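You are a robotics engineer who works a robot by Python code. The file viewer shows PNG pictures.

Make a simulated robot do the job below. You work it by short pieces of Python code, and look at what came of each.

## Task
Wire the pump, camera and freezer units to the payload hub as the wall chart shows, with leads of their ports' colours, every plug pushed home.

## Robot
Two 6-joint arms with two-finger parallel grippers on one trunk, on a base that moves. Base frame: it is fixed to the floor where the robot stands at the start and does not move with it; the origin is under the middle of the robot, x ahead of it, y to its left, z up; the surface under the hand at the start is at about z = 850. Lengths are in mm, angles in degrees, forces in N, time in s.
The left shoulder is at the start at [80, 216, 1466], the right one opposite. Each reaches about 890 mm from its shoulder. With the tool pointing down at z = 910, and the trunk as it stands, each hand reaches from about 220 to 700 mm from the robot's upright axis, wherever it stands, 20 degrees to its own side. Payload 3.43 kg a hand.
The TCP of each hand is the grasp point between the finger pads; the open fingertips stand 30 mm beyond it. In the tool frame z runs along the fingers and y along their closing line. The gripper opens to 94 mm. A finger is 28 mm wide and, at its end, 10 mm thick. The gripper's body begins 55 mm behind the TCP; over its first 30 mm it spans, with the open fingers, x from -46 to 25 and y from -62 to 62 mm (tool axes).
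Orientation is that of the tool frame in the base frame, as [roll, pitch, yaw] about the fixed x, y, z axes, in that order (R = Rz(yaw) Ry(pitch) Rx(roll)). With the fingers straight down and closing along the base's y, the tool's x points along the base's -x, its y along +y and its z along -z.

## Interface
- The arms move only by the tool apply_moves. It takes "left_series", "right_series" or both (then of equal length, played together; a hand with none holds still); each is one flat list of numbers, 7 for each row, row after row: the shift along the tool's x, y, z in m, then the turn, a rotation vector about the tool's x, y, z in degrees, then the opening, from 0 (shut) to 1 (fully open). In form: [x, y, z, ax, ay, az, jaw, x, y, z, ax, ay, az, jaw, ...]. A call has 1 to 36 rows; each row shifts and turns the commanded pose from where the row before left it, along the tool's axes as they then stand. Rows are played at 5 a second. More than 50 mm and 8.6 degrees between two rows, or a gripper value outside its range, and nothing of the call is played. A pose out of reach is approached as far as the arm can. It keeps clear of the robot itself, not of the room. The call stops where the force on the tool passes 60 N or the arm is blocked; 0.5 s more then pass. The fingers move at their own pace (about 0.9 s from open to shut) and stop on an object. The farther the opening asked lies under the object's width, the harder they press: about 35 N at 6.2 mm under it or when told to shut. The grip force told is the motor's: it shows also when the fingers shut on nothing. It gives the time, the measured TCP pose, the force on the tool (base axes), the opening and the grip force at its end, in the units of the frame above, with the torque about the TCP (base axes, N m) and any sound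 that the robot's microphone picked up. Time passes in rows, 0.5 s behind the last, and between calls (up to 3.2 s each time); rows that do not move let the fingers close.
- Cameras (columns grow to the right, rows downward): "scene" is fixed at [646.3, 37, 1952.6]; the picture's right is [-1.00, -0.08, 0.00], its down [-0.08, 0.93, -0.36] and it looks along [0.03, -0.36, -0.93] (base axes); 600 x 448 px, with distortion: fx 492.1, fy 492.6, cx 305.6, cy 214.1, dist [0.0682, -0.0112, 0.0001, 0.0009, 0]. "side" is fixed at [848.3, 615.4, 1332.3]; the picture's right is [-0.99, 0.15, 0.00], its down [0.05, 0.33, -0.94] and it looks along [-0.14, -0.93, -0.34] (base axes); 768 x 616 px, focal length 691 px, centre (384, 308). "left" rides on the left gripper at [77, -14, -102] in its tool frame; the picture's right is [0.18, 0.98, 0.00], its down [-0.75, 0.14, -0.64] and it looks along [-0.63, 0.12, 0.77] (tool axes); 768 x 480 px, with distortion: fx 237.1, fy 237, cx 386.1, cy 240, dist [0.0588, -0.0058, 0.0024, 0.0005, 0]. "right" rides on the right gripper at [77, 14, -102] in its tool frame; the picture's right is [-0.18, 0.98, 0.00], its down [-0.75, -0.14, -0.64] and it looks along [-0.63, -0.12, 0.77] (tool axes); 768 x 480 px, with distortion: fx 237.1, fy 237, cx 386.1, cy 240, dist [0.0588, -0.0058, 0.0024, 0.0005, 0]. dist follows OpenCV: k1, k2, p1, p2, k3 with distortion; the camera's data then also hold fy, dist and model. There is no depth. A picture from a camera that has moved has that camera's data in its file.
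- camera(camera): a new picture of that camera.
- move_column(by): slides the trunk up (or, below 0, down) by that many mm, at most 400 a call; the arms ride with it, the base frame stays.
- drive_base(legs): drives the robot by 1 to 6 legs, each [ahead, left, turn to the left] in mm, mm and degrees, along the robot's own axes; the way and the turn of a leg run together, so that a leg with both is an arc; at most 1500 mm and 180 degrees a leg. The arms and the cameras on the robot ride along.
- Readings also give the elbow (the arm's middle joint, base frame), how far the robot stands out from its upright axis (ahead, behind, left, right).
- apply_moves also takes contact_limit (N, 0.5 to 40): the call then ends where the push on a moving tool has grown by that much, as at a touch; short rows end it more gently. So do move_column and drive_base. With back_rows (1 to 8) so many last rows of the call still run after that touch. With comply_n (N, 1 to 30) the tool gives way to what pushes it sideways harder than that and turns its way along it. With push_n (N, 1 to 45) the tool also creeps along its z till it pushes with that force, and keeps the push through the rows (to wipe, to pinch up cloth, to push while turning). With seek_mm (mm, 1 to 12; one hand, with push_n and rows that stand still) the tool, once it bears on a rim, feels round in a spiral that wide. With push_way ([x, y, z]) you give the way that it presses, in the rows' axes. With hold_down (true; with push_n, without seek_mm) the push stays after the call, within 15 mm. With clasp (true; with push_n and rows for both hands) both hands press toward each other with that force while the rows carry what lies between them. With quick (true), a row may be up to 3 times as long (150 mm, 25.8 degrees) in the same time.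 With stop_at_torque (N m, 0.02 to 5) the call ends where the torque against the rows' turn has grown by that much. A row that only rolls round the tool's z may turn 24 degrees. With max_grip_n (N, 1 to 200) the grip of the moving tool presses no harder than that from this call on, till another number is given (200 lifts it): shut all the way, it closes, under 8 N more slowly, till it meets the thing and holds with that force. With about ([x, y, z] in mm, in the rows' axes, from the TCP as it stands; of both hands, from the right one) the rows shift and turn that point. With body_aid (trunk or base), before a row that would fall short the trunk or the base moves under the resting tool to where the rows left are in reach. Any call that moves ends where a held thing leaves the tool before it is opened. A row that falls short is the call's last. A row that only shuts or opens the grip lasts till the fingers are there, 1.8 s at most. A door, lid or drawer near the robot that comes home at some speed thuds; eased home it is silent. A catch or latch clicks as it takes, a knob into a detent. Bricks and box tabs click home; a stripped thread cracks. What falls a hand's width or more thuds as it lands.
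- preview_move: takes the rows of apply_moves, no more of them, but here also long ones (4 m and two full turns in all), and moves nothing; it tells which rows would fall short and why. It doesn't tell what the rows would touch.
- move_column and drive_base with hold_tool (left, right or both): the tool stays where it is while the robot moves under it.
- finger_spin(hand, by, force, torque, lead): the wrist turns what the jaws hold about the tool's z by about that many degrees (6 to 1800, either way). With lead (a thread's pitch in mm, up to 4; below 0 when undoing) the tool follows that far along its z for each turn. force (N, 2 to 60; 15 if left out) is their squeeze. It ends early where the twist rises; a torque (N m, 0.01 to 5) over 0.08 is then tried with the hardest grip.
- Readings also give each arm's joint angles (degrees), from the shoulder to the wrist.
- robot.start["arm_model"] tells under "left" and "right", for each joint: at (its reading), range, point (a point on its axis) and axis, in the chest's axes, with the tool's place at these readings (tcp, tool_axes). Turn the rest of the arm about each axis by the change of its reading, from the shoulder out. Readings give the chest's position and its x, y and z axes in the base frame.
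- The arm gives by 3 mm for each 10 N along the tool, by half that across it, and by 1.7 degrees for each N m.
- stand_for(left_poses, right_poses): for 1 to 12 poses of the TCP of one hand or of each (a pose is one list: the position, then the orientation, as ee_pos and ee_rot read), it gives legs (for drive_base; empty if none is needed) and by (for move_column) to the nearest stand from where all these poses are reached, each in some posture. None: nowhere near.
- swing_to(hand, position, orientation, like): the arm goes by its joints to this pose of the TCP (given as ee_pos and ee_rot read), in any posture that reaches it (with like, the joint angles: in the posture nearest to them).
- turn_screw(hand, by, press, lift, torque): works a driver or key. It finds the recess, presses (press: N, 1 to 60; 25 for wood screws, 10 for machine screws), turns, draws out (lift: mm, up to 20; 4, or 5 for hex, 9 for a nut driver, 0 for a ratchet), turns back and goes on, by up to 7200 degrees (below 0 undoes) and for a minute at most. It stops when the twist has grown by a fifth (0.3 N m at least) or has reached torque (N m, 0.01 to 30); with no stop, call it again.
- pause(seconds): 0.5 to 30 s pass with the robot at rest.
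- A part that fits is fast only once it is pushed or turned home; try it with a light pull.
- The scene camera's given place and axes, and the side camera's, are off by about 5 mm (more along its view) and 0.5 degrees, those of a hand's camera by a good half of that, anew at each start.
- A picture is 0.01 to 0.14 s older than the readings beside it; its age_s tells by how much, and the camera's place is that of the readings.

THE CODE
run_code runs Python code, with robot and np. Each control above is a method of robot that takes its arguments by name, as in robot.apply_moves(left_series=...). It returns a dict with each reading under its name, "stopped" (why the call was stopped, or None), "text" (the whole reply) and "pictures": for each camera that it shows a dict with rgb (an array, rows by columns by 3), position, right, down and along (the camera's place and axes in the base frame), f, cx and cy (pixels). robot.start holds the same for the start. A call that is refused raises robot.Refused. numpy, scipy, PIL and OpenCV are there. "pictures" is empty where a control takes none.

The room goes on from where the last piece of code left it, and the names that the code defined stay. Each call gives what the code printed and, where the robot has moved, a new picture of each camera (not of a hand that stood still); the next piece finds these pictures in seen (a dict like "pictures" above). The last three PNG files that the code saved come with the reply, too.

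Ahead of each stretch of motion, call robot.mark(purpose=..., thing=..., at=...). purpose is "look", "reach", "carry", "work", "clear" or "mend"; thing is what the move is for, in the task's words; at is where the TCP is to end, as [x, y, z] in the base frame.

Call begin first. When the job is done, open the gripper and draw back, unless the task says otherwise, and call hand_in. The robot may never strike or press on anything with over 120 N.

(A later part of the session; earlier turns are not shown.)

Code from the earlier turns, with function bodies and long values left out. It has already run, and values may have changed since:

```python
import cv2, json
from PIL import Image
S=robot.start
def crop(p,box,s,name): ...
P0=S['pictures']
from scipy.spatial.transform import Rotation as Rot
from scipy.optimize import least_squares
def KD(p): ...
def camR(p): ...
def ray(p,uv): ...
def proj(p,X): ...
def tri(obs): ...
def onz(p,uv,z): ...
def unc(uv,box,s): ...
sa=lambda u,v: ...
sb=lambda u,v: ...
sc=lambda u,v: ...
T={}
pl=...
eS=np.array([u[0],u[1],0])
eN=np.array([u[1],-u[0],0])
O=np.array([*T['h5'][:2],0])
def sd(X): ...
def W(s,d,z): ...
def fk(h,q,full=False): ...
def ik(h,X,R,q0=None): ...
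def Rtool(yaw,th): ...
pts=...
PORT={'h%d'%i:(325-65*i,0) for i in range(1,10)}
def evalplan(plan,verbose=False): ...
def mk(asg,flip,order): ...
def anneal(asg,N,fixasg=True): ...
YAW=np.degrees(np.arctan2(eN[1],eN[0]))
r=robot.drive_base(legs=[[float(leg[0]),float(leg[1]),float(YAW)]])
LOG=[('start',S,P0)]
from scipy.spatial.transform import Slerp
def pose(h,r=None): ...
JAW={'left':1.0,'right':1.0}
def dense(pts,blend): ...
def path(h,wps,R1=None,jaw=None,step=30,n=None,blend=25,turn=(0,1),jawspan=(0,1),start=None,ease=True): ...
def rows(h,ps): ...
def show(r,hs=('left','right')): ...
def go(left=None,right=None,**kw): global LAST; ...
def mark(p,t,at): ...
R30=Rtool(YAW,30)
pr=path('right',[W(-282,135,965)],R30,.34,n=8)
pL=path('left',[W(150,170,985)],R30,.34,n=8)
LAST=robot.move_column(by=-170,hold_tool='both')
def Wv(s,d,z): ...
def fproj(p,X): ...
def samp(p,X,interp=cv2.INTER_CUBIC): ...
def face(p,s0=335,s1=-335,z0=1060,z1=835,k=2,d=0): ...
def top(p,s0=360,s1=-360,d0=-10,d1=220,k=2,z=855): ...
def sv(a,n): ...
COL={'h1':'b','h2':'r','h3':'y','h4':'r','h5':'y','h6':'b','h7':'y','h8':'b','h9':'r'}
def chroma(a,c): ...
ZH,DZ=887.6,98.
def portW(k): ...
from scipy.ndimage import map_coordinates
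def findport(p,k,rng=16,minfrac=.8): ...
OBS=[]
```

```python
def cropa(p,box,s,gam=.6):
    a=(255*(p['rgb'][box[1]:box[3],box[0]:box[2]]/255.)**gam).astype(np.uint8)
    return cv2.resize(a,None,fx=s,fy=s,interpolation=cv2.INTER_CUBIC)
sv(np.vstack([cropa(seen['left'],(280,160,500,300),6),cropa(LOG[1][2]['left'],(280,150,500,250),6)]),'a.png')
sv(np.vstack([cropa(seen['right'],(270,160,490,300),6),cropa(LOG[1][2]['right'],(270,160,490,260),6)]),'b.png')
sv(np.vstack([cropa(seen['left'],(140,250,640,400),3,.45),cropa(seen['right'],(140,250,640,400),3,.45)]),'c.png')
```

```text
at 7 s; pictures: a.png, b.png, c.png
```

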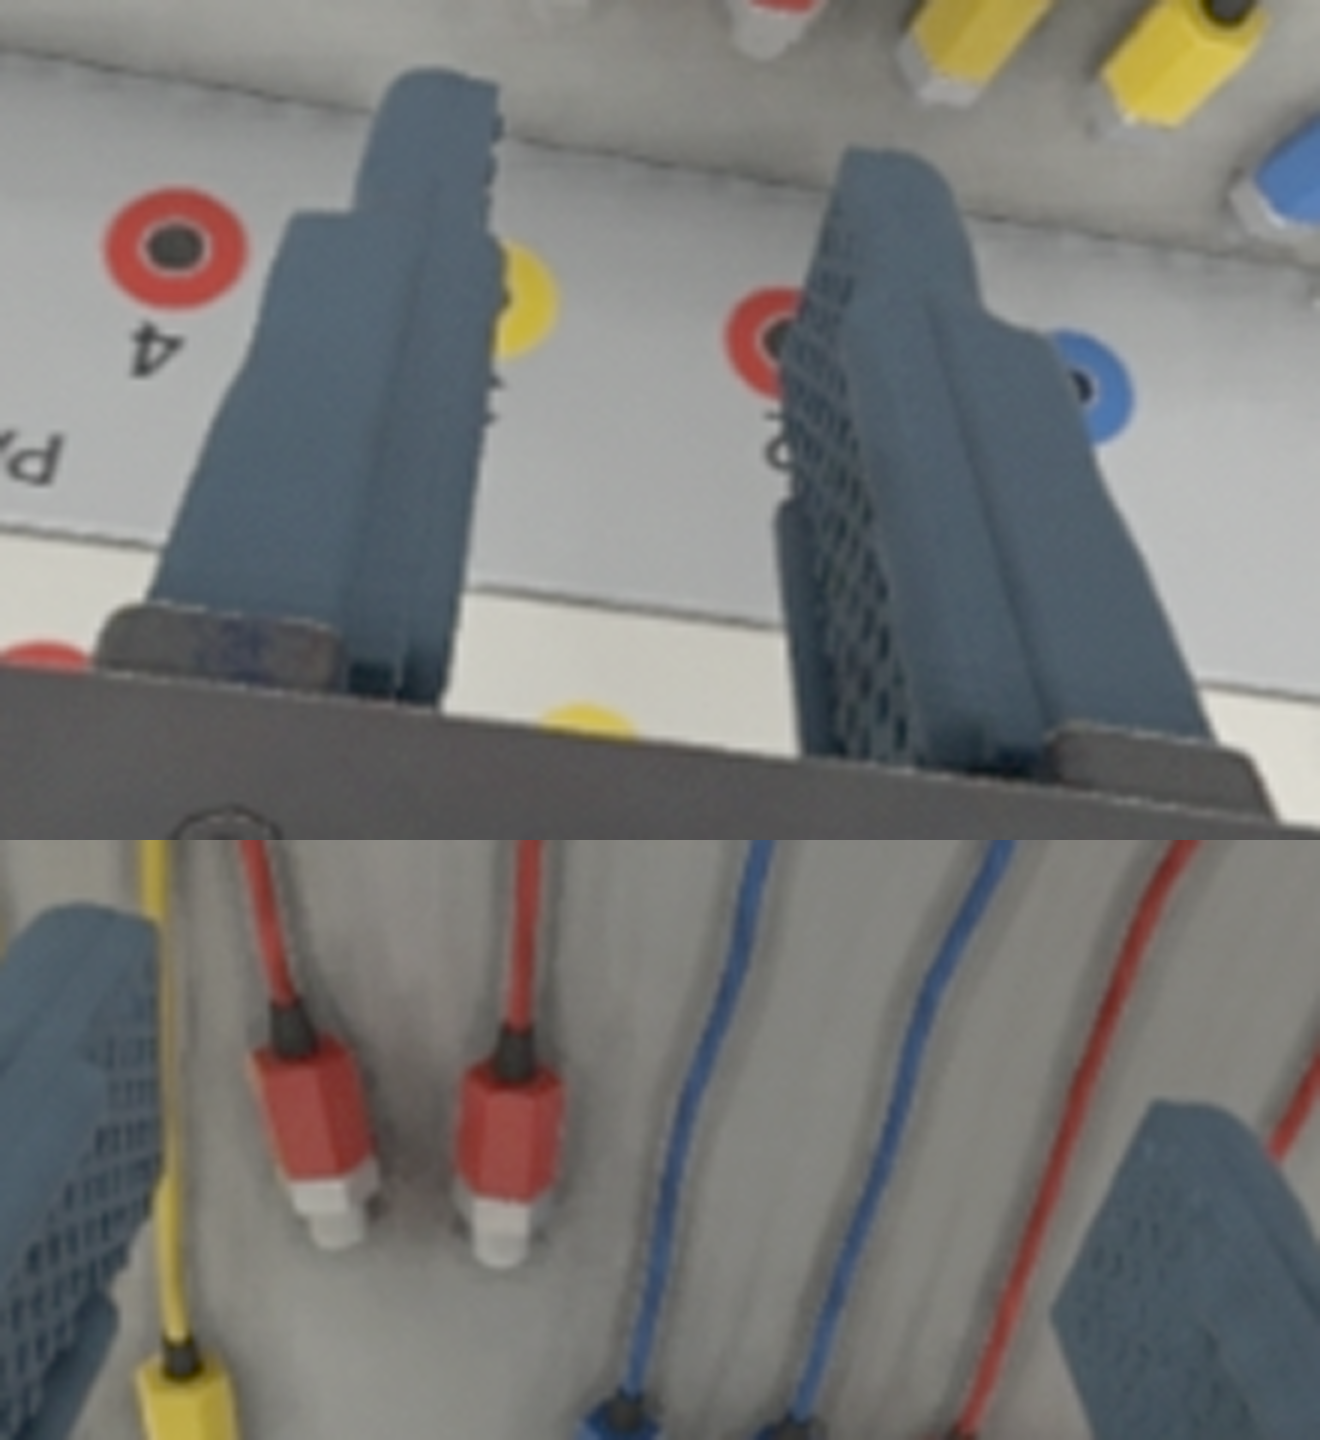

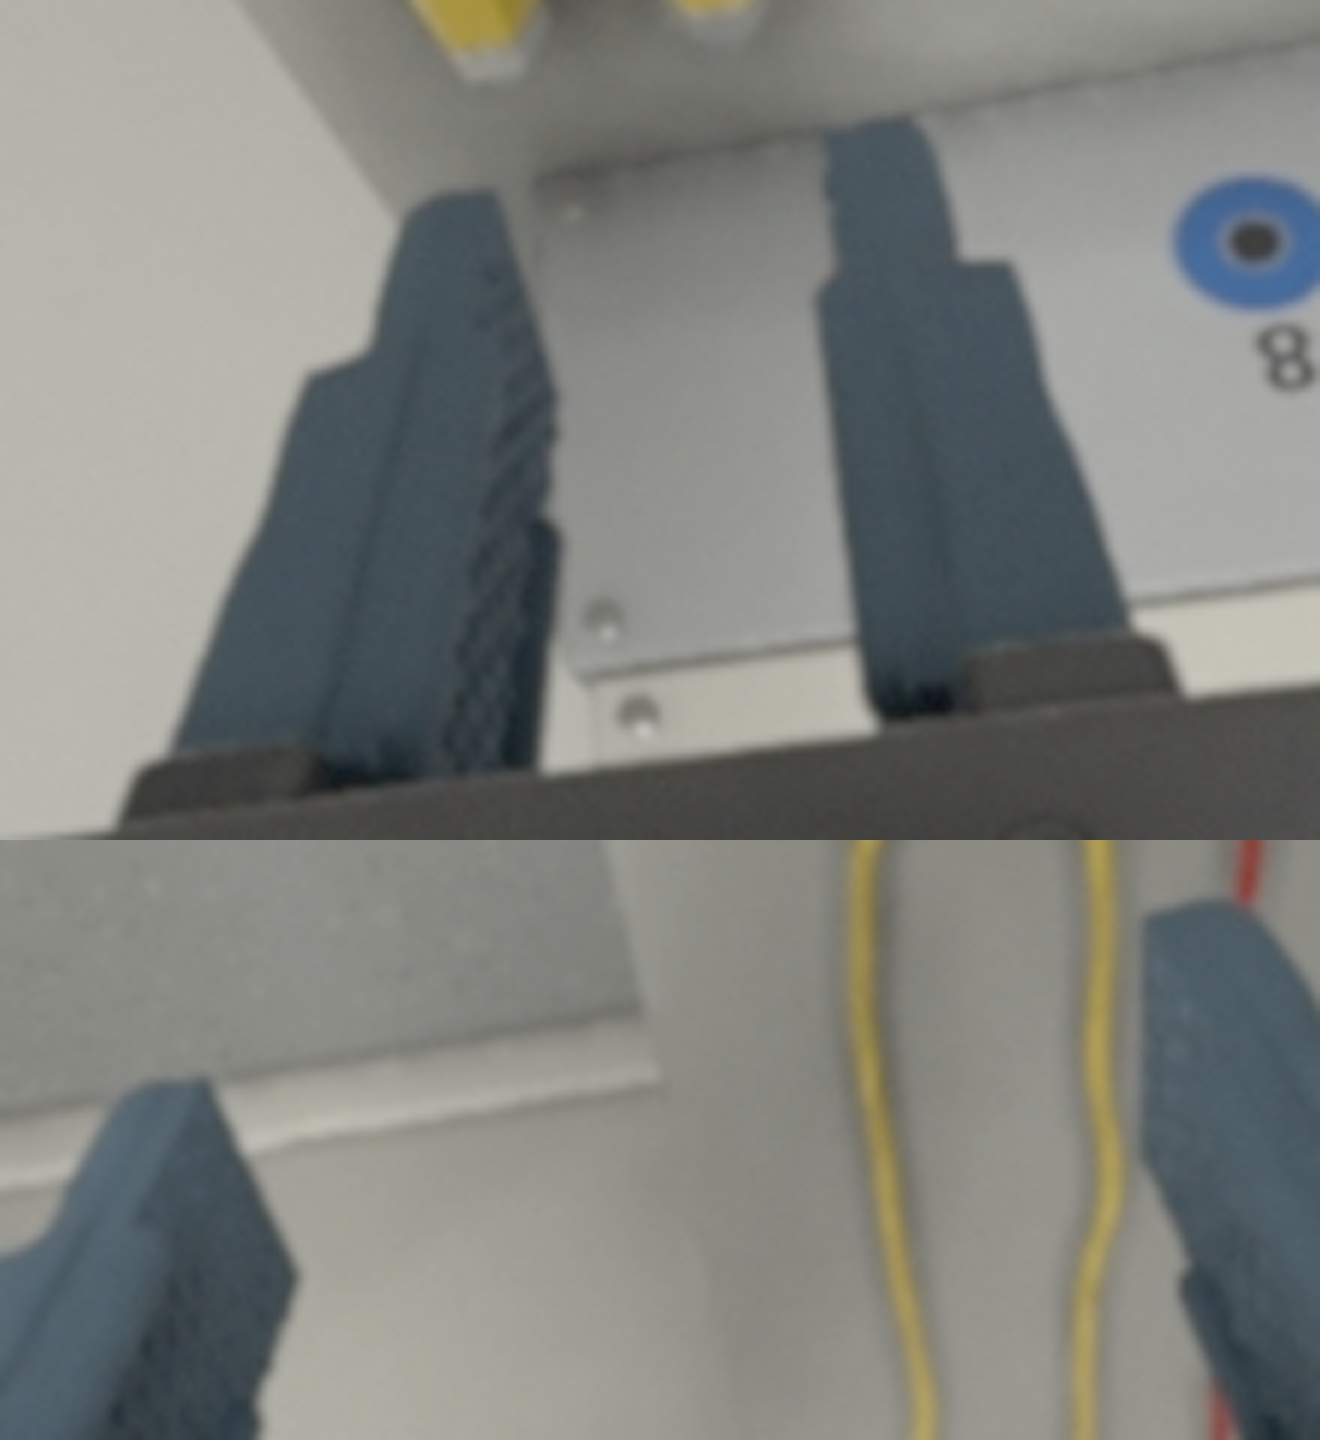

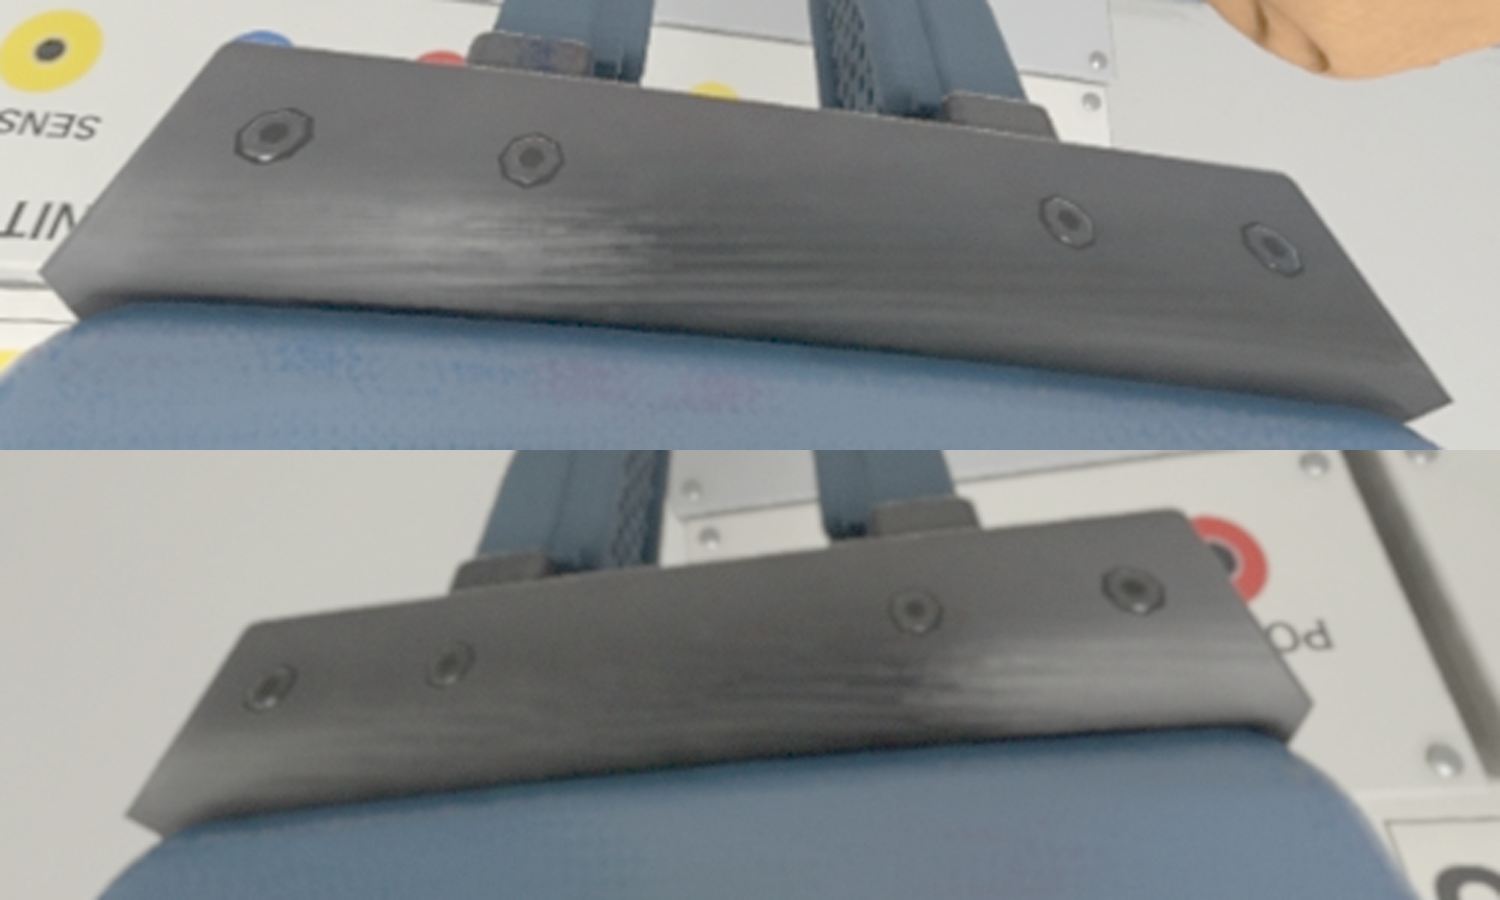

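```python
# nominal mounts from the readings
MN={}
for h in ('left','right'):
    ts=[];Rs=[]
    for nm,r_,ps in LOG:
        p,R=pose(h,r_);ts.append(R.T@(ps[h]['position']-p));Rs.append(camR(ps[h])@R)
    print(h,np.array(ts));MN[h]=(np.mean(ts,0),Rot.from_matrix(Rs).mean().as_matrix())
INTR={c_:{k:v for k,v in P0[c_].items() if k in('f','fy','cx','cy','dist')} for c_ in P0}
def mkcam(c_,pos,Rc,rgb=None): return dict(INTR[c_],position=pos,right=Rc[0],down=Rc[1],along=Rc[2],rgb=rgb)
c3=lambda u,v:unc((u,v),(140,250),3)
GF={'left':[('s1',-1,c3(273,133)),('s2',-1,c3(531,158)),('s2',1,c3(1067,220)),('s1',1,c3(1273,247)),('c1',-1,c3(40,272)),('c1',1,c3(1452,402)),('c2',-1,c3(228,42)),('c2',1,c3(1290,174)),
 ('near',-16.05,unc((499,86),(280,160),6)),('near',16.05,unc((845,149),(280,160),6)),('far',16.05,unc((780,345),(280,160),6)),('near',47.05,unc((1155,260),(280,150),6)),('far',47.05,unc((1052,472),(280,150),6))],
 'right':[('s1',-1,c3(270,238)),('s2',-1,c3(450,214)),('s2',1,c3(915,159)),('s1',1,c3(1133,138)),('c1',-1,c3(126,366)),('c1',1,c3(1312,255)),('c2',-1,c3(249,174)),('c2',1,c3(1183,58)),
 ('near',-15.9,unc((497,189),(270,160),6)),('near',15.9,unc((820,131),(270,160),6)),('far',-15.9,unc((556,395),(270,160),6)),('near',-46.95,unc((207,238),(270,160),6)),('far',-46.95,unc((299,437),(270,160),6)),('near',46.95,unc((1143,77),(270,160),6)),('far',46.95,unc((1143,320),(270,160),6))]}
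for o in OBS:
    if o[1]=='scene': o[4]={k:np.array(sb(*pts[k][1])) for k in PORT} if isinstance(pts,dict) else {k:proj(P0['scene'],T[k])[0] for k in PORT}
O0,YAW0=O.copy(),YAW
def rv(v): return Rot.from_rotvec(np.radians(v)).as_matrix()
def BA(verbose=True):
    hob=[o for o in OBS if o[1] in('left','right') and len(o[4])]
    def unpack(x):
        return dict(hub=x[:4],lay=x[4:8],scene=x[8:14],side=x[14:20],left=x[20:26],right=x[26:32],g=x[32:44].reshape(4,3),tip=x[44:47],pp=x[47:].reshape(-1,6))
    def ports(u):
        y=np.radians(YAW0+u['hub'][3]);es=np.array([-np.sin(y),np.cos(y),0]);out={}
        for k,(s,up) in PORT.items():
            if up: c={'p':1,'c':0,'f':-1}[k[0]];j={'P':1,'D':0,'S':-1}[k[1]];s=c*(220+u['lay'][1])+j*(60+u['lay'][2])
            else: s=s/65*(65+u['lay'][0])
            out[k]=O0+u['hub'][:3]+s*es+np.array([0,0,887.6+up*(98+u['lay'][3])])
        return out
    def mount(u,h): return MN[h][0]+MN[h][1].T@u[h][:3],rv(u[h][3:])@MN[h][1]
    def f(x,rep=False):
        u=unpack(x);PW=ports(u);res=[u['lay']/np.array([.1,.5,.3,1.5])];i=0
        for c_ in('scene','side'): res.append(u[c_]/np.array([5,5,10,.5,.5,.5]))
        for c_ in('left','right'): res.append(u[c_]/np.array([3,3,6,.4,.4,.4]))
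        res.append((u['pp']/np.array([.8,.8,.8,.08,.08,.08])).ravel());res.append(u['tip']/np.array([2,2,.5]))
        for nm,c_,p,r_,o in OBS:
            if not len(o): continue
            if c_ in('scene','side'): cam=mkcam(c_,p['position']+camR(p).T@u[c_][:3],rv(u[c_][3:])@camR(p));sg=.5 if c_=='scene' else .25
            else:
                t,Rc=mount(u,c_);pp,R=pose(c_,r_);pp=pp+u['pp'][i,:3];R=rv(u['pp'][i,3:])@R;i+=1;cam=mkcam(c_,pp+R@t,Rc@R.T);sg=.15
            e=fproj(cam,np.array([PW[k] for k in o]))-np.array(list(o.values()));res.append(e.ravel()/sg)
            if rep: print(nm,c_,len(o),'rms px %.2f'%np.sqrt((e**2).mean()),u['pp'][i-1].round(2).tolist() if c_ in MN else '')
        for h in GF:
            cam=mkcam(h,*mount(u,h));X=[]
            for k,y,uv in GF[h]:
                if k=='near': X.append([14+u['tip'][0],y,30+u['tip'][2]])
                elif k=='far': X.append([-14+u['tip'][1],y,30+u['tip'][2]])
                else: g=u['g'][['s1','s2','c1','c2'].index(k)];X.append([g[0],g[1]*y,g[2]])
            e=fproj(cam,np.array(X))-np.array([a[2] for a in GF[h]]);res.append(e.ravel()/.6)
            if rep: print(h,'tool marks',np.abs(e).max(1))
        return np.concatenate(res)
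    x0=np.zeros(47+6*len(hob));x0[32:44]=[20,42,-58,20,22,-58,20,50,-70,20,50,-55]
    r_=least_squares(f,x0,loss='soft_l1',f_scale=2);u=unpack(r_.x);f(r_.x,verbose)
    sg=unpack(np.sqrt(np.diag(np.linalg.inv(r_.jac.T@r_.jac))))
    for k in ('hub','lay','scene','side','left','right','tip'): print(k,u[k].round(2).tolist(),'+-',sg[k].round(2).tolist())
    print(u['g'])
    global O,YAW,eS,eN,ZH,DZ,MT,FIX,R30
    O=O0+np.array([*u['hub'][:2],0]);YAW=YAW0+u['hub'][3];y=np.radians(YAW);eS=np.array([-np.sin(y),np.cos(y),0]);eN=np.array([np.cos(y),np.sin(y),0]);ZH=887.6+u['hub'][2];DZ=98+u['lay'][3]
    MT={h:mount(u,h) for h in MN};R30=Rtool(YAW,30)
    FIX={c_:(P0[c_]['position']+camR(P0[c_]).T@u[c_][:3],rv(u[c_][3:])@camR(P0[c_])) for c_ in('scene','side')}
    print('O',O,'yaw',YAW,'ZH',ZH,'DZ',DZ,{h:MT[h][0] for h in MT})
print(type(pts))
BA()
```

```text
left [[  78.5  -14.2  -99.1]
 [  77.6  -15.5  -98.2]
 [  77.4  -14.9 -100.2]]
right [[  77.3   12.5 -101.6]
 [  75.4   12.3 -100.5]
 [  78.2   14.2 -100.1]]
<class 'list'>
start scene 18 rms px 0.15 
start left 2 rms px 0.03 [0.47, 0.25, 0.26, -0.04, -0.01, 0.04]
start side 11 rms px 0.04 
drive right 5 rms px 0.06 [0.69, -0.44, 0.7, -0.0, -0.04, -0.05]
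drive left 2 rms px 0.01 [-0.04, 0.04, -0.25, 0.01, 0.01, -0.0]
hover right 5 rms px 0.06 [-0.68, 0.35, -0.49, -0.02, 0.01, 0.01]
hover left 7 rms px 0.05 [-0.31, -0.33, -0.18, 0.0, 0.03, -0.01]
left tool marks [0.1 0.1 0.1 0.1 0.1 0.3 0.7 0.3 1.2 0.4 3.9 0.3 0.5]
right tool marks [0.3 0.1 0.3 0.2 0.5 0.3 0.1 0.8 0.8 0.5 1.5 0.1 0.3 0.2 2.4]
hub [-2.7, 5.68, 2.06, 0.06] +- [1.07, 0.65, 1.0, 0.1]
lay [0.01, 0.03, -0.06, 0.03] +- [0.07, 0.27, 0.1, 0.17]
scene [2.03, 2.46, -6.3, 0.11, -0.02, 0.04] +- [3.6, 3.59, 2.07, 0.18, 0.19, 0.14]
side [2.93, 0.95, -3.93, -0.01, -0.01, -0.15] +- [2.24, 1.42, 1.94, 0.07, 0.11, 0.12]
left [-0.9, 2.14, 8.84, 0.02, -0.04, 0.08] +- [0.29, 0.83, 0.81, 0.1, 0.11, 0.06]
right [2.59, -2.25, 0.89, 0.04, -0.13, -0.1] +- [0.31, 0.84, 0.83, 0.1, 0.11, 0.06]
tip [-0.84, 1.15, -0.25] +- [1.02, 1.06, 0.5]
[[ 23.8  38.7 -62. ]
 [ 23.7  21.2 -61.9]
 [ 23.1  46.  -72. ]
 [ 23.   46.2 -53.6]]
O [ 784.9 -297.8    0. ] yaw -22.82158684861561 ZH 889.6623975771761 DZ 98.03464445246505 {'left': array([ 70.5, -14.4, -93.8]), 'right': array([ 77.6,  15.8, -98.6])}
at 7 s; pictures: none, as the robot has not moved
```

```python
NOM={'left':np.array([77,-14,-101.]),'right':np.array([77,14,-101.])}
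USED={}
def cam(c_,p=None,r_=None,refine=True,verbose=True,store=None):
    p=p or seen[c_];r_=r_ or LAST
    if c_ in FIX: return mkcam(c_,*FIX[c_],p['rgb'])
    pp,R=pose(c_,r_);t,Rc=MT[c_];cm=mkcam(c_,pp+R@t,Rc@R.T,p['rgb']);cm['tcp']=pp;cm['R']=R;cm['obs']={}
    if not refine: return cm
    o={}
    for k in PORT:
        if k in USED: continue
        f=findport(cm,k,rng=5,minfrac=.7)
        if f and f[1][3]<.25 and abs(f[1][2]-14)<.45: o[k]=f[0]
    if o:
        X=np.array([portW(k) for k in o]);uv=np.array(list(o.values()))
        def mkc(x): R2=rv(x[3:])@R;return mkcam(c_,pp+x[:3]+R2@t,Rc@R2.T,p['rgb']),R2
        f=least_squares(lambda x:np.r_[(fproj(mkc(x)[0],X)-uv).ravel()/.2,x[:3]/.9,x[3:]/.08],np.zeros(6),loss='soft_l1',f_scale=2)
        cm,R2=mkc(f.x);cm['tcp']=pp+f.x[:3];cm['R']=R2;cm['obs']=o
        if verbose: print(c_,'ports',list(o),'corr sdz',np.round([f.x[:3]@eS,-f.x[:3]@eN,f.x[2]],2).tolist(),'rms %.2f'%(np.sqrt((f.fun[:-6]**2).mean())*.2))
    if store: OBS.append([store,c_,p,r_,o])
    return cm
CL,CR=cam('left'),cam('right');CL1=cam('left',LOG[1][2]['left'],LOG[1][1]);CL0=cam('left',P0['left'],S);CR1=cam('right',LOG[1][2]['right'],LOG[1][1])
CS=cam('side',P0['side']);CT=cam('scene',P0['scene'])
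for k,(a,b) in pl.items():
    T[k],e=tri([(CS,sc(*a)),(CT,sb(*b))]);print(k,sd(T[k]),np.round(e,1))
sv(np.hstack([face(CL,s0=40,s1=-40,z0=910,z1=830,k=6),face(CR,s0=-100,s1=-180,z0=910,z1=830,k=6)]),'a.png')
sv(np.hstack([cropa(CL1,(175,140,265,210),8,.8),cropa(CL1,(310,165,400,235),8,.8)]),'b.png')
sv(np.vstack([cropa(CS,(235,505,335,575),10,.7),cropa(CS,(310,405,410,475),10,.7)]),'c.png')
```

```text
left ports ['h4', 'h5', 'h6', 'h7', 'h8', 'cS', 'fP'] corr sdz [-0.51, 0.11, -0.19] rms 0.05
right ports ['h5', 'h6', 'h7', 'h8', 'cS'] corr sdz [0.11, 0.66, -0.53] rms 0.06
left ports ['h9', 'fD'] corr sdz [0.05, 0.05, -0.26] rms 0.00
left ports ['h5', 'cP'] corr sdz [0.48, -0.36, 0.27] rms 0.05
right ports ['h4', 'h5', 'h6', 'cD', 'cS'] corr sdz [-0.2, -0.83, 0.71] rms 0.06
A1 [327.6  43.4 855. ] [0.3 0.3]
A2 [289.7  47.  855. ] [1.3 1.3]
B1 [246.   71.  855.7] [0.5 0.5]
B2 [208.   74.1 855.8] [1.1 1.1]
C1 [171.3  83.4 856.8] [0.6 0.6]
C2 [133.2  83.  856.4] [0.9 0.9]
D1 [ 94.5  79.9 856. ] [0.8 0.8]
D2 [ 57.8  80.1 856.6] [1.5 1.5]
E1 [ 23.1 162.  856.8] [1.4 1.4]
E2 [-13.5 160.5 857.5] [1.5 1.5]
F1 [-36.5  78.  857.1] [1.5 1.5]
F2 [-73.1  75.1 858. ] [0.3 0.3]
G1 [-111.6  147.6  856.3] [0.4 0.4]
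G2 [-147.8  161.5  856.6] [1.2 1.2]
H1 [-208.7   77.5  857.1] [1.2 1.2]
H2 [-245.6   77.3  858.9] [0.3 0.3]
I1 [-283.4   71.1  857.5] [0.7 0.7]
I2 [-318.8   72.9  860. ] [0.5 0.5]
at 7 s; pictures: a.png, b.png, c.png
```

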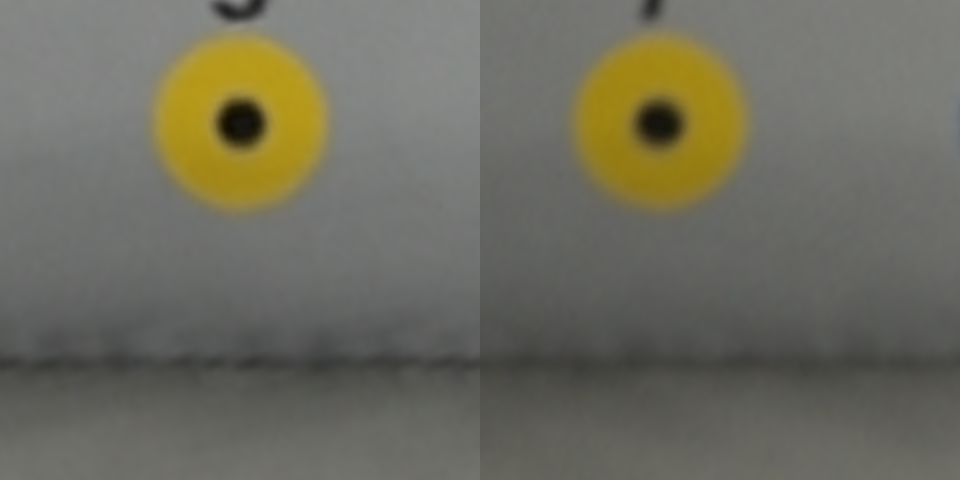

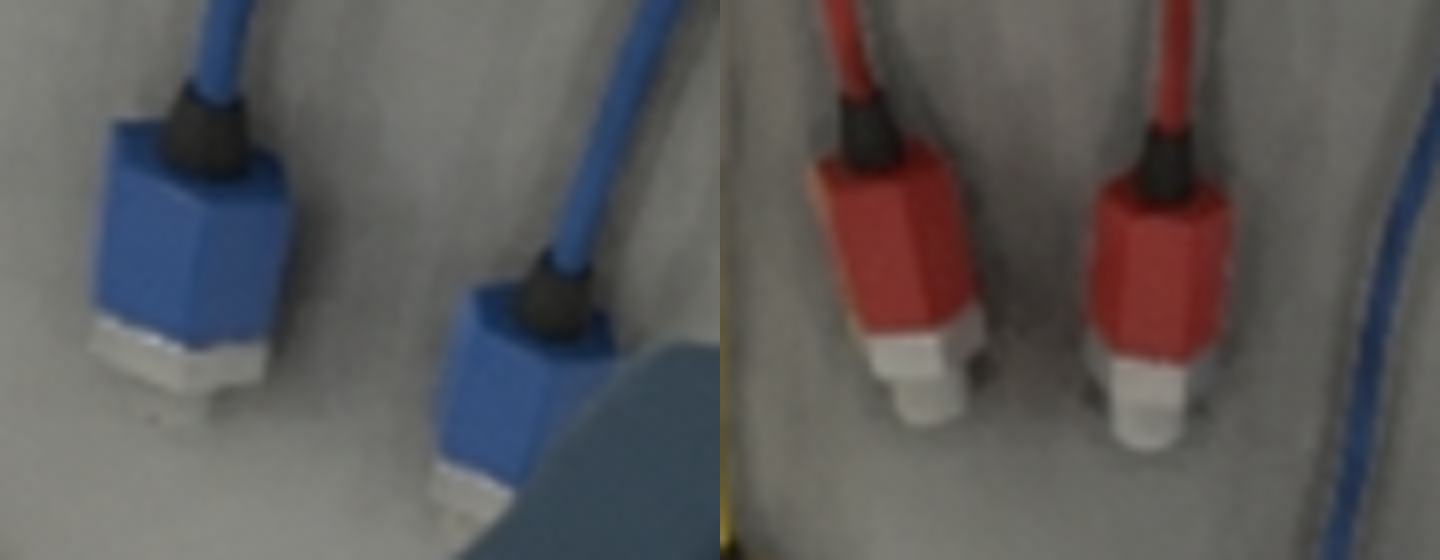

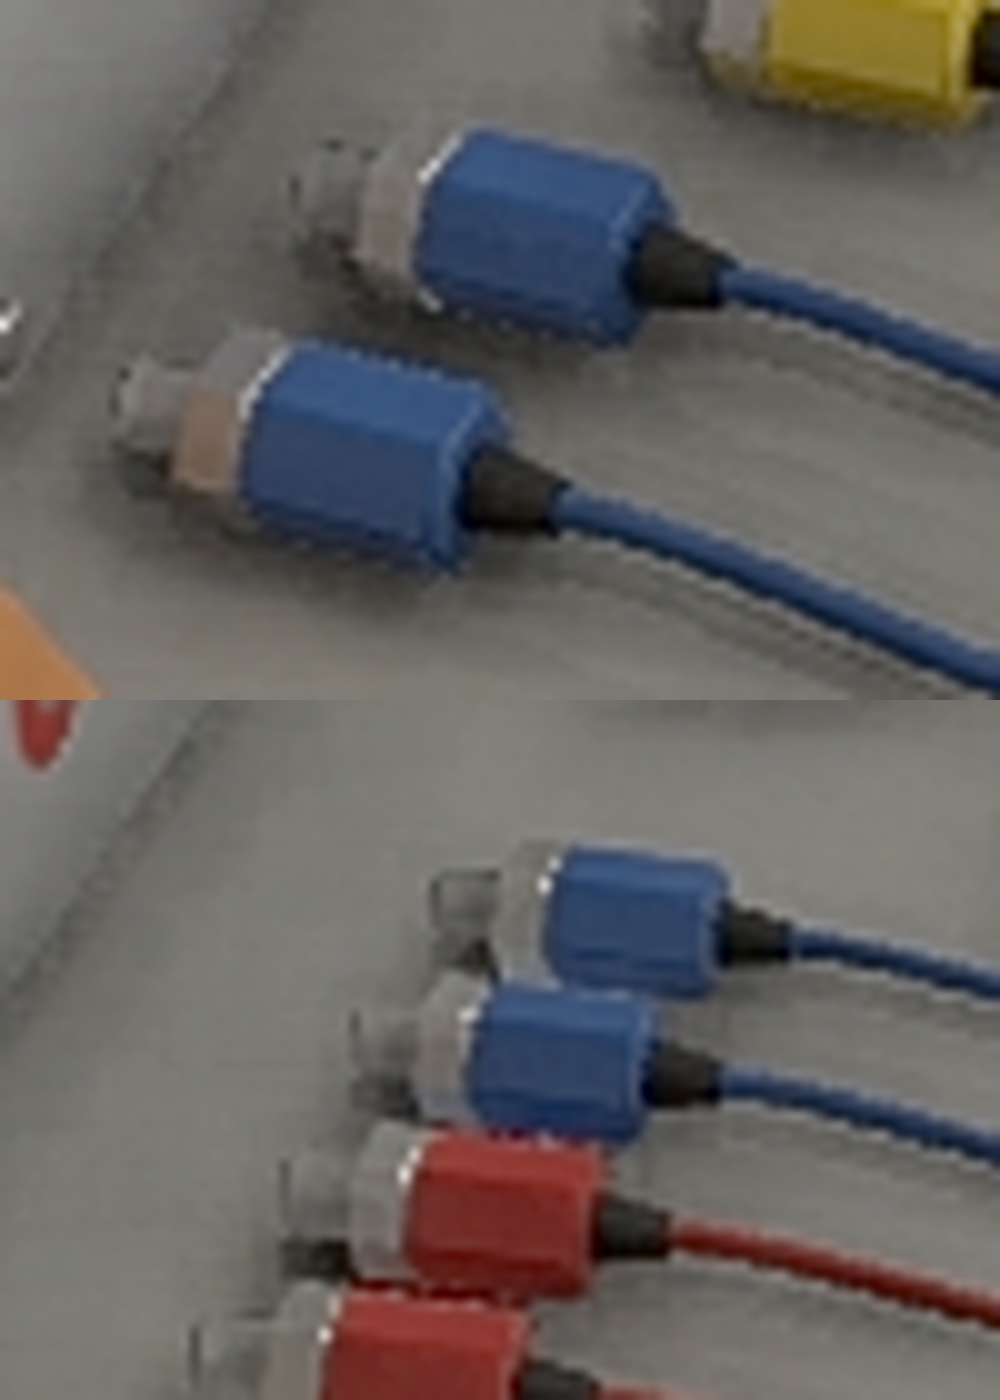

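```python
from scipy.spatial import ConvexHull
ZT=ZH-40
SH=dict(R=9.2,L=22.,Ln=7.,Lp=11.,Lb=10.)
LC={L:c for c,Ls in (('r','CEH'),('b','ADG'),('y','BFI')) for L in Ls}
PINR={'r':5.5,'b':4.5,'y':3.5}
def plugT(v):
    # v: s,d,z,yaw(left +),pitch(nose up +),roll ; columns: axis, left, up
    return W(*v[:3]),Rot.from_euler('ZYX',[YAW+v[3],-v[4],v[5]],degrees=True).as_matrix()
def ring(x,r,n=6): a=np.arange(n)*2*np.pi/n;return np.c_[np.full(n,x),r*np.cos(a),r*np.sin(a)]
def bodypts(sh): return np.vstack([ring(sh['L']/2,sh['R']),ring(-sh['L']/2+.7,sh['R']),ring(-sh['L']/2,sh['R']-.7)])
def nchroma(rgb,c): 
    a=rgb.astype(np.float32);return chroma(a,c)/(a.mean(-1)+12)
def fingerhulls(cm,gap):
    out=[]
    for sg in(-1,1):
        X=np.array([[x,sg*(gap/2+y),z] for x,y,z in [(x,y,z) for x in(-13.5,13.5) for y in(0,10) for z in(30,-50)]+[(x,16,z) for x in(-13,16) for z in(8,-50)]])
        uv=fproj(cm,cm['tcp']+X@cm['R'].T);out.append(uv[ConvexHull(uv).vertices].astype(np.float32))
    return out
def edges(cm,c,P,R,sh,rng,occ=()):
    B=bodypts(sh);uv=fproj(cm,P+B@R.T);hv=ConvexHull(uv).vertices;ctr=uv.mean(0)
    bt=fproj(cm,P+np.vstack([ring(-sh['L']/2,5.5,10),ring(-sh['L']/2-14,4,10)])@R.T);bt=bt[ConvexHull(bt).vertices].astype(np.float32)
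    key='nc'+c
    if key not in cm: cm[key]=nchroma(cm['rgb'],c)
    im=cm[key];out=[];ts=np.arange(-rng-1.5,rng+1.51,.25)
    ins=np.percentile(map_coordinates(im,(ctr+(uv[hv]-ctr)*.6)[:,::-1].T,order=1),60)
    for i in range(len(hv)):
        a,b=hv[i],hv[(i+1)%len(hv)];e=uv[b]-uv[a];l=np.linalg.norm(e)
        if l<2: continue
        n=np.array([e[1],-e[0]])/l;n*=np.sign(n@(uv[a]-ctr));m=max(1,int(l/1.2))
        for t in (np.arange(m)+.5)/m:
            q=uv[a]+t*e;qq=(float(q[0]),float(q[1]))
            if cv2.pointPolygonTest(bt,qq,True)>-1 or any(cv2.pointPolygonTest(o,qq,True)>-1.5 for o in occ): continue
            if not(3<q[0]<im.shape[1]-4 and 3<q[1]<im.shape[0]-4): continue
            pr=map_coordinates(im,(q+ts[:,None]*n)[:,::-1].T,order=1);i_=pr[:4].mean();o_=pr[-4:].min()
            if i_<.6*ins or i_-o_<.35*ins: continue
            th=(max(i_,.9*ins)+max(o_,0))/2;cr=np.where((pr[:-1]>=th)&(pr[1:]<th))[0]
            if not len(cr): continue
            j=cr[np.argmin(abs(ts[cr]))];tt=ts[j]+.25*(pr[j]-th)/(pr[j]-pr[j+1])
            out.append((a,b,t,n,q+tt*n))
    return out
def fitplug(cms,c,v0,sig=(20,20,.01,20,.01,.01),shape=False,gaps=None,rngs=(4,3,2,1.5,1.5)):
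    v=np.array(v0,float);sh=dict(SH);x=np.r_[v,sh['R'],sh['L']];pri=x.copy();sg=np.r_[sig,(3,5) if shape else (.001,.001)]
    for rng in rngs:
        P,R=plugT(x[:6]);sh.update(R=x[6],L=x[7])
        E=[edges(cm,c,P,R,sh,rng,fingerhulls(cm,gaps[i]) if gaps and gaps[i] else ()) for i,cm in enumerate(cms)]
        E=[(cm,[np.array(z) for z in zip(*e)]) for cm,e in zip(cms,E) if len(e)]
        if not E: return None
        def f(x):
            P,R=plugT(x[:6]);B=P+bodypts(dict(sh,R=x[6],L=x[7]))@R.T;res=[]
            for cm,(a,b,t,n,q) in E:
                uv=fproj(cm,B);res.append((((1-t)[:,None]*uv[a]+t[:,None]*uv[b]-q)*n).sum(1)/.5)
            return np.concatenate(res+[(x-pri)/sg])
        r_=least_squares(f,x,loss='soft_l1');x=r_.x
    return x,float(np.sqrt((r_.fun[:-8]**2).mean())*.5),len(r_.fun)-8
def draw(cm,v,c,s=8,half=45,sh=None,gam=.75):
    sh=sh or SH;P,R=plugT(v);c0=fproj(cm,P+R[:,0]*5).astype(int);x0=int(np.clip(c0[0]-half,0,cm['rgb'].shape[1]-2*half));y0=int(np.clip(c0[1]-half,0,cm['rgb'].shape[0]-2*half))
    a=cropa(cm,(x0,y0,x0+2*half,y0+2*half),s,gam).copy();L=sh['L']/2
    px=lambda X:((fproj(cm,P+X@R.T)-[x0,y0]+.5)*s-.5).round().astype(np.int32)
    rs=[px(ring(x,sh['R'])) for x in(-L,L,L+sh['Ln'])]
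    for q in rs: cv2.polylines(a,[q],True,(0,255,0),1)
    for i in range(6): cv2.line(a,tuple(map(int,rs[0][i])),tuple(map(int,rs[2][i])),(0,255,0),1)
    cv2.polylines(a,[px(ring(L+sh['Ln']+sh['Lp'],PINR[c],16)),px(ring(-L-sh['Lb'],2.8,12))],True,(255,0,255),1)
    return a
for k,y0,cms in [('E1',0,[CL1,CL0,CS,CT]),('E2',12,[CL1,CL0,CS,CT]),('G2',-25,[CL1,CS,CT]),('F1',0,[CL,CL0,CS,CT,CR]),('C2',0,[CL,CS,CT,CL1]),('H1',0,[CR,CL1,CT]),('I1',0,[CR,CL1,CT])]:
    q=sd(T[k]);f=fitplug(cms,LC[k[0]],[q[0],q[1],ZT+8,y0,0,0],sig=(20,20,3,20,.01,.01),shape=True);print(k,np.round(f[0],2).tolist(),f[1:])
    if k=='E1': ims=[draw(cm,f[0][:6],'r',half=40) for cm in (CL1,CL0,CS,CT)]
sv(np.vstack([np.hstack(ims[:2]),np.hstack(ims[2:])]),'a.png')
```

```text
E1 [23.52, 163.15, 855.99, 3.37, -0.0, 0.0, 9.31, 21.59] (0.2587660249591778, 143)
E2 [-13.08, 161.38, 856.88, 13.78, -0.0, -0.0, 9.11, 21.58] (0.30888595050214046, 158)
G2 [-145.42, 164.09, 856.8, -22.83, -0.0, -0.0, 9.56, 20.86] (0.2861625873878926, 101)
F1 [-37.3, 79.21, 856.2, 5.34, -0.0, 0.0, 9.64, 21.91] (0.3747800951002268, 304)
C2 [134.02, 84.8, 856.43, 0.64, 0.0, 0.0, 9.35, 21.48] (0.3194686125555234, 145)
H1 [-209.29, 78.51, 855.88, -0.18, -0.0, -0.0, 9.29, 21.29] (0.2350781817760699, 132)
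I1 [-282.35, 71.9, 856.32, -1.17, -0.0, -0.0, 9.84, 21.14] (0.33523255784074935, 135)
at 7 s; pictures: a.png
```

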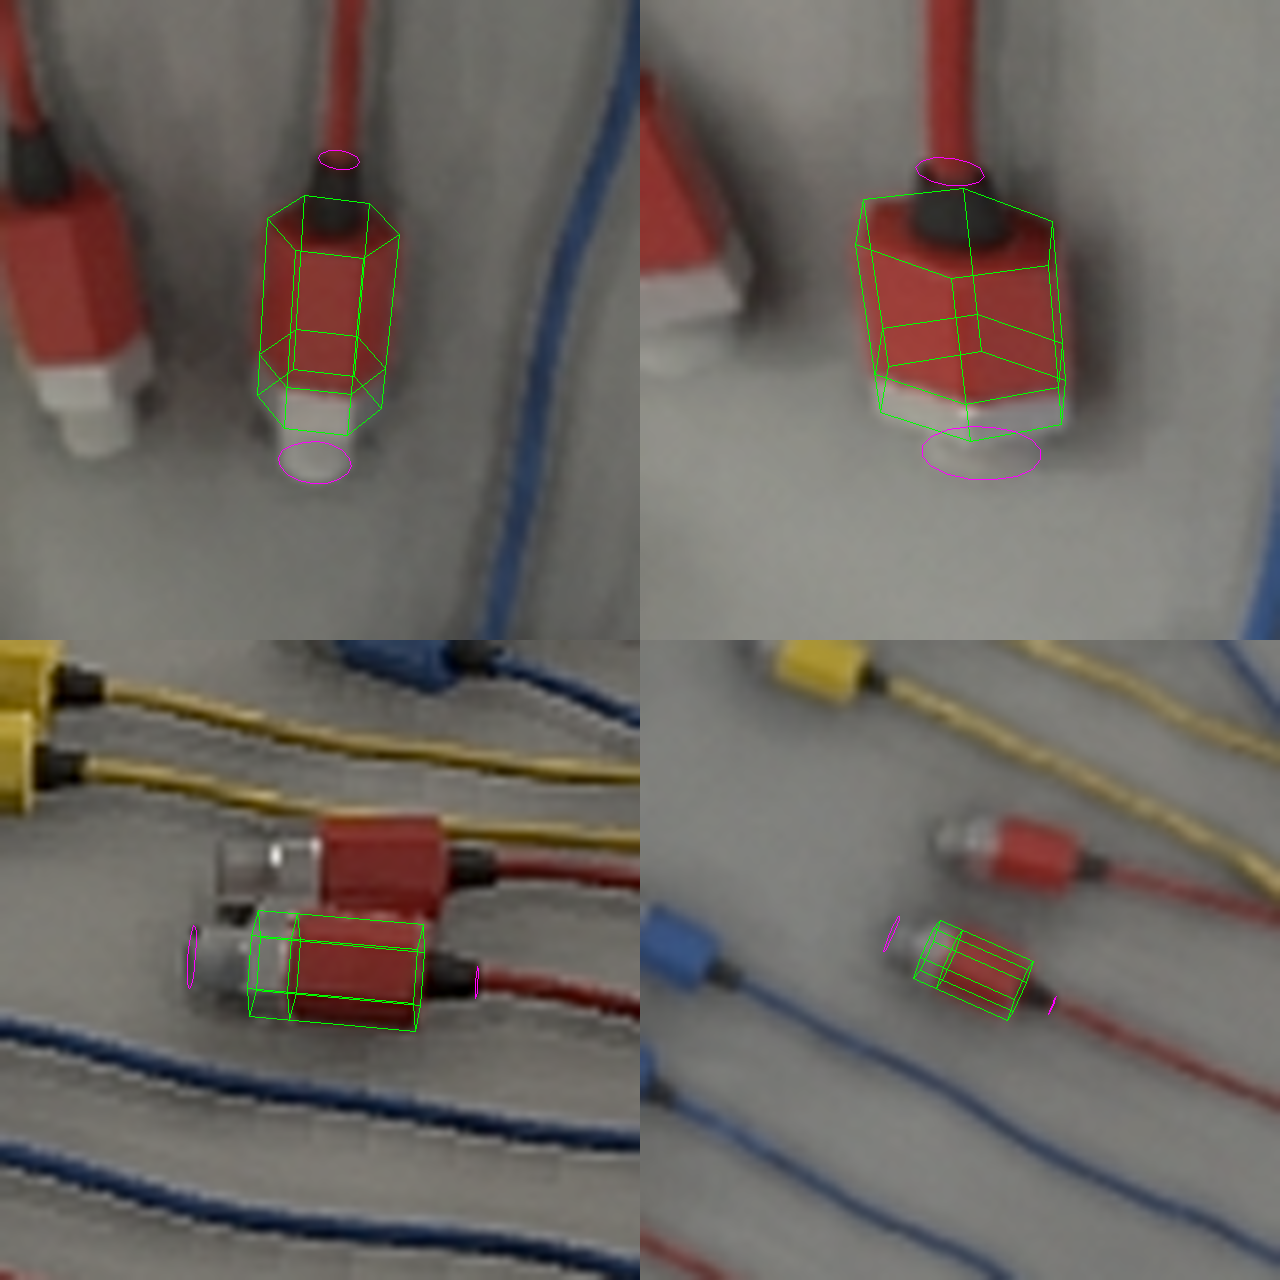

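```python
SH.update(R=9.3,L=21.5);ZP=ZH-33.35;ZT=ZP-8
PL={}
for k in pl:
    q=sd(T[k]);y0={'E2':13,'G1':-28,'G2':-23}.get(k,0)
    cms=[CT]+([CL] if k[0] in 'ABCDF' else [])+([CR] if k[0] in 'HIF' else [])+([CL1] if k in('E1','E2','G2','D1','D2','C2','H1','H2','I1','I2') else [])+([CS] if k[0] in 'ABEG' else [])
    f=fitplug(cms,LC[k[0]],[q[0],q[1]+1,ZP,y0,0,0]);PL[k]=f[0][:6];print(k,f[0][:4],round(f[1],2),f[2])
TH=25;FW=10.;DN=25.9
EST={}
_pose=pose
def look(h,store=None):
    cm=cam(h,robot.camera(camera=h)['pictures'][h],store=store);EST[h]=(LAST['time'],cm['tcp'],cm['R']);return cm
def cur(h):
    return (EST[h][1],EST[h][2]) if h in EST and EST[h][0]==LAST['time'] else pose(h)
def rows(h,ps):
    p,R=cur(h);out=[]
    for q,Q,j in ps:
        out+=list(R.T@(q-p)/1000)+list(Rot.from_matrix(R.T@Q).as_rotvec(degrees=True))+[j];p,R=q,Q
    return [float(x) for x in out]
def P_(h,wps,*a,**k): return path(h,wps,*a,start=k.pop('start',None) or cur(h),**k)
def graspT(v):
    y=np.radians(YAW+v[3]);ax=np.array([np.cos(y),np.sin(y),0]);return W(v[0],v[1],ZP)-FW*ax+[0,0,DN],Rtool(YAW+v[3],TH),ax
UP=np.array([0,0,1.])
def show(r,hs=('left','right')):
    print('t',r['time'],'stopped:',r['stopped'])
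    for h in hs:
        p,R=pose(h,r);F=np.array(r[h+'_force']);e=Rot.from_matrix(R@Rtool(YAW,TH).T).as_rotvec(degrees=True)
        print(' ',h,'sdz',sd(p),'rot(s,n,z)',np.array([e@eS,e@eN,e[2]]),'F(s,n,z)',np.array([F@eS,F@eN,F[2]]),'gap',r[h+'_finger_gap'],'grip',r[h+'_finger_force'])
    ex=[l for l in r['text'].split('\n') if not l.startswith(('time','left_','right_','left joints','right joints','trunk','robot x','stands','chest'))]
    if ex: print('  ',ex)
EST['right']=(LAST['time'],CR['tcp'],CR['R'])
g,Rg,ax=graspT(PL['I1'])
mark('reach','yellow lead for the freezer, hub end',g)
go(right=P_('right',[g+45*UP-8*ax,g+18*UP-3*ax],Rg,27.5/94,step=25,turn=(0,.8)))
cm=look('right',store='I1pre');f=fitplug([cm],'y',PL['I1'],gaps=[27.5]);print(f,sd(cm['tcp']),sd(g))
sv(draw(cm,f[0][:6],'y',half=70,s=7),'a.png')
```

```text
A1 [328.4  45.2 856.3  -4.9] 0.33 120
A2 [291.2  49.2 856.3  -6.3] 0.25 117
B1 [246.8  72.6 856.3  -8.3] 0.6 118
B2 [208.9  75.5 856.3  -3.3] 0.7 111
C1 [171.6  85.3 856.3   0.2] 0.25 73
C2 [134.1  84.8 856.3   1.2] 0.26 106
D1 [ 96.1  82.1 856.3   0.4] 0.23 106
D2 [ 58.2  82.  856.3  -0.7] 0.32 116
E1 [ 23.4 163.3 856.3   2.1] 0.22 88
E2 [-13.3 161.2 856.3  13.3] 0.29 89
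F1 [-37.5  79.  856.3   5.2] 0.53 214
F2 [-72.9  75.7 856.3  -2.9] 0.69 210
G1 [-110.8  149.8  856.3  -24.4] 0.19 45
G2 [-145.9  163.9  856.3  -23.1] 0.38 101
H1 [-209.3   78.9  856.3   -0.3] 0.3 133
H2 [-247.2   78.8  856.3   -0.8] 0.31 133
I1 [-282.3   71.8  856.3   -1.5] 0.5 131
I2 [-319.6   72.7  856.3   -1.1] 0.36 139
t 8.6 stopped: None
  right sdz [-281.9   84.9  901.2] rot(s,n,z) [ 0.1  0.  -1.6] F(s,n,z) [-0.4  0.4  0.3] gap 28.0 grip 0.0
right ports ['h6', 'h7', 'h8'] corr sdz [-0.78, 0.8, -0.71] rms 0.09
(array([-281.9,   72.4,  856.3,    1. ,    0. ,    0. ,    9.3,   21.5]), 0.41544735191902404, 78) [-282.7   85.7  900.5] [-282.    81.8  882.2]
at 9 s; pictures: scene, right, side, a.png
```

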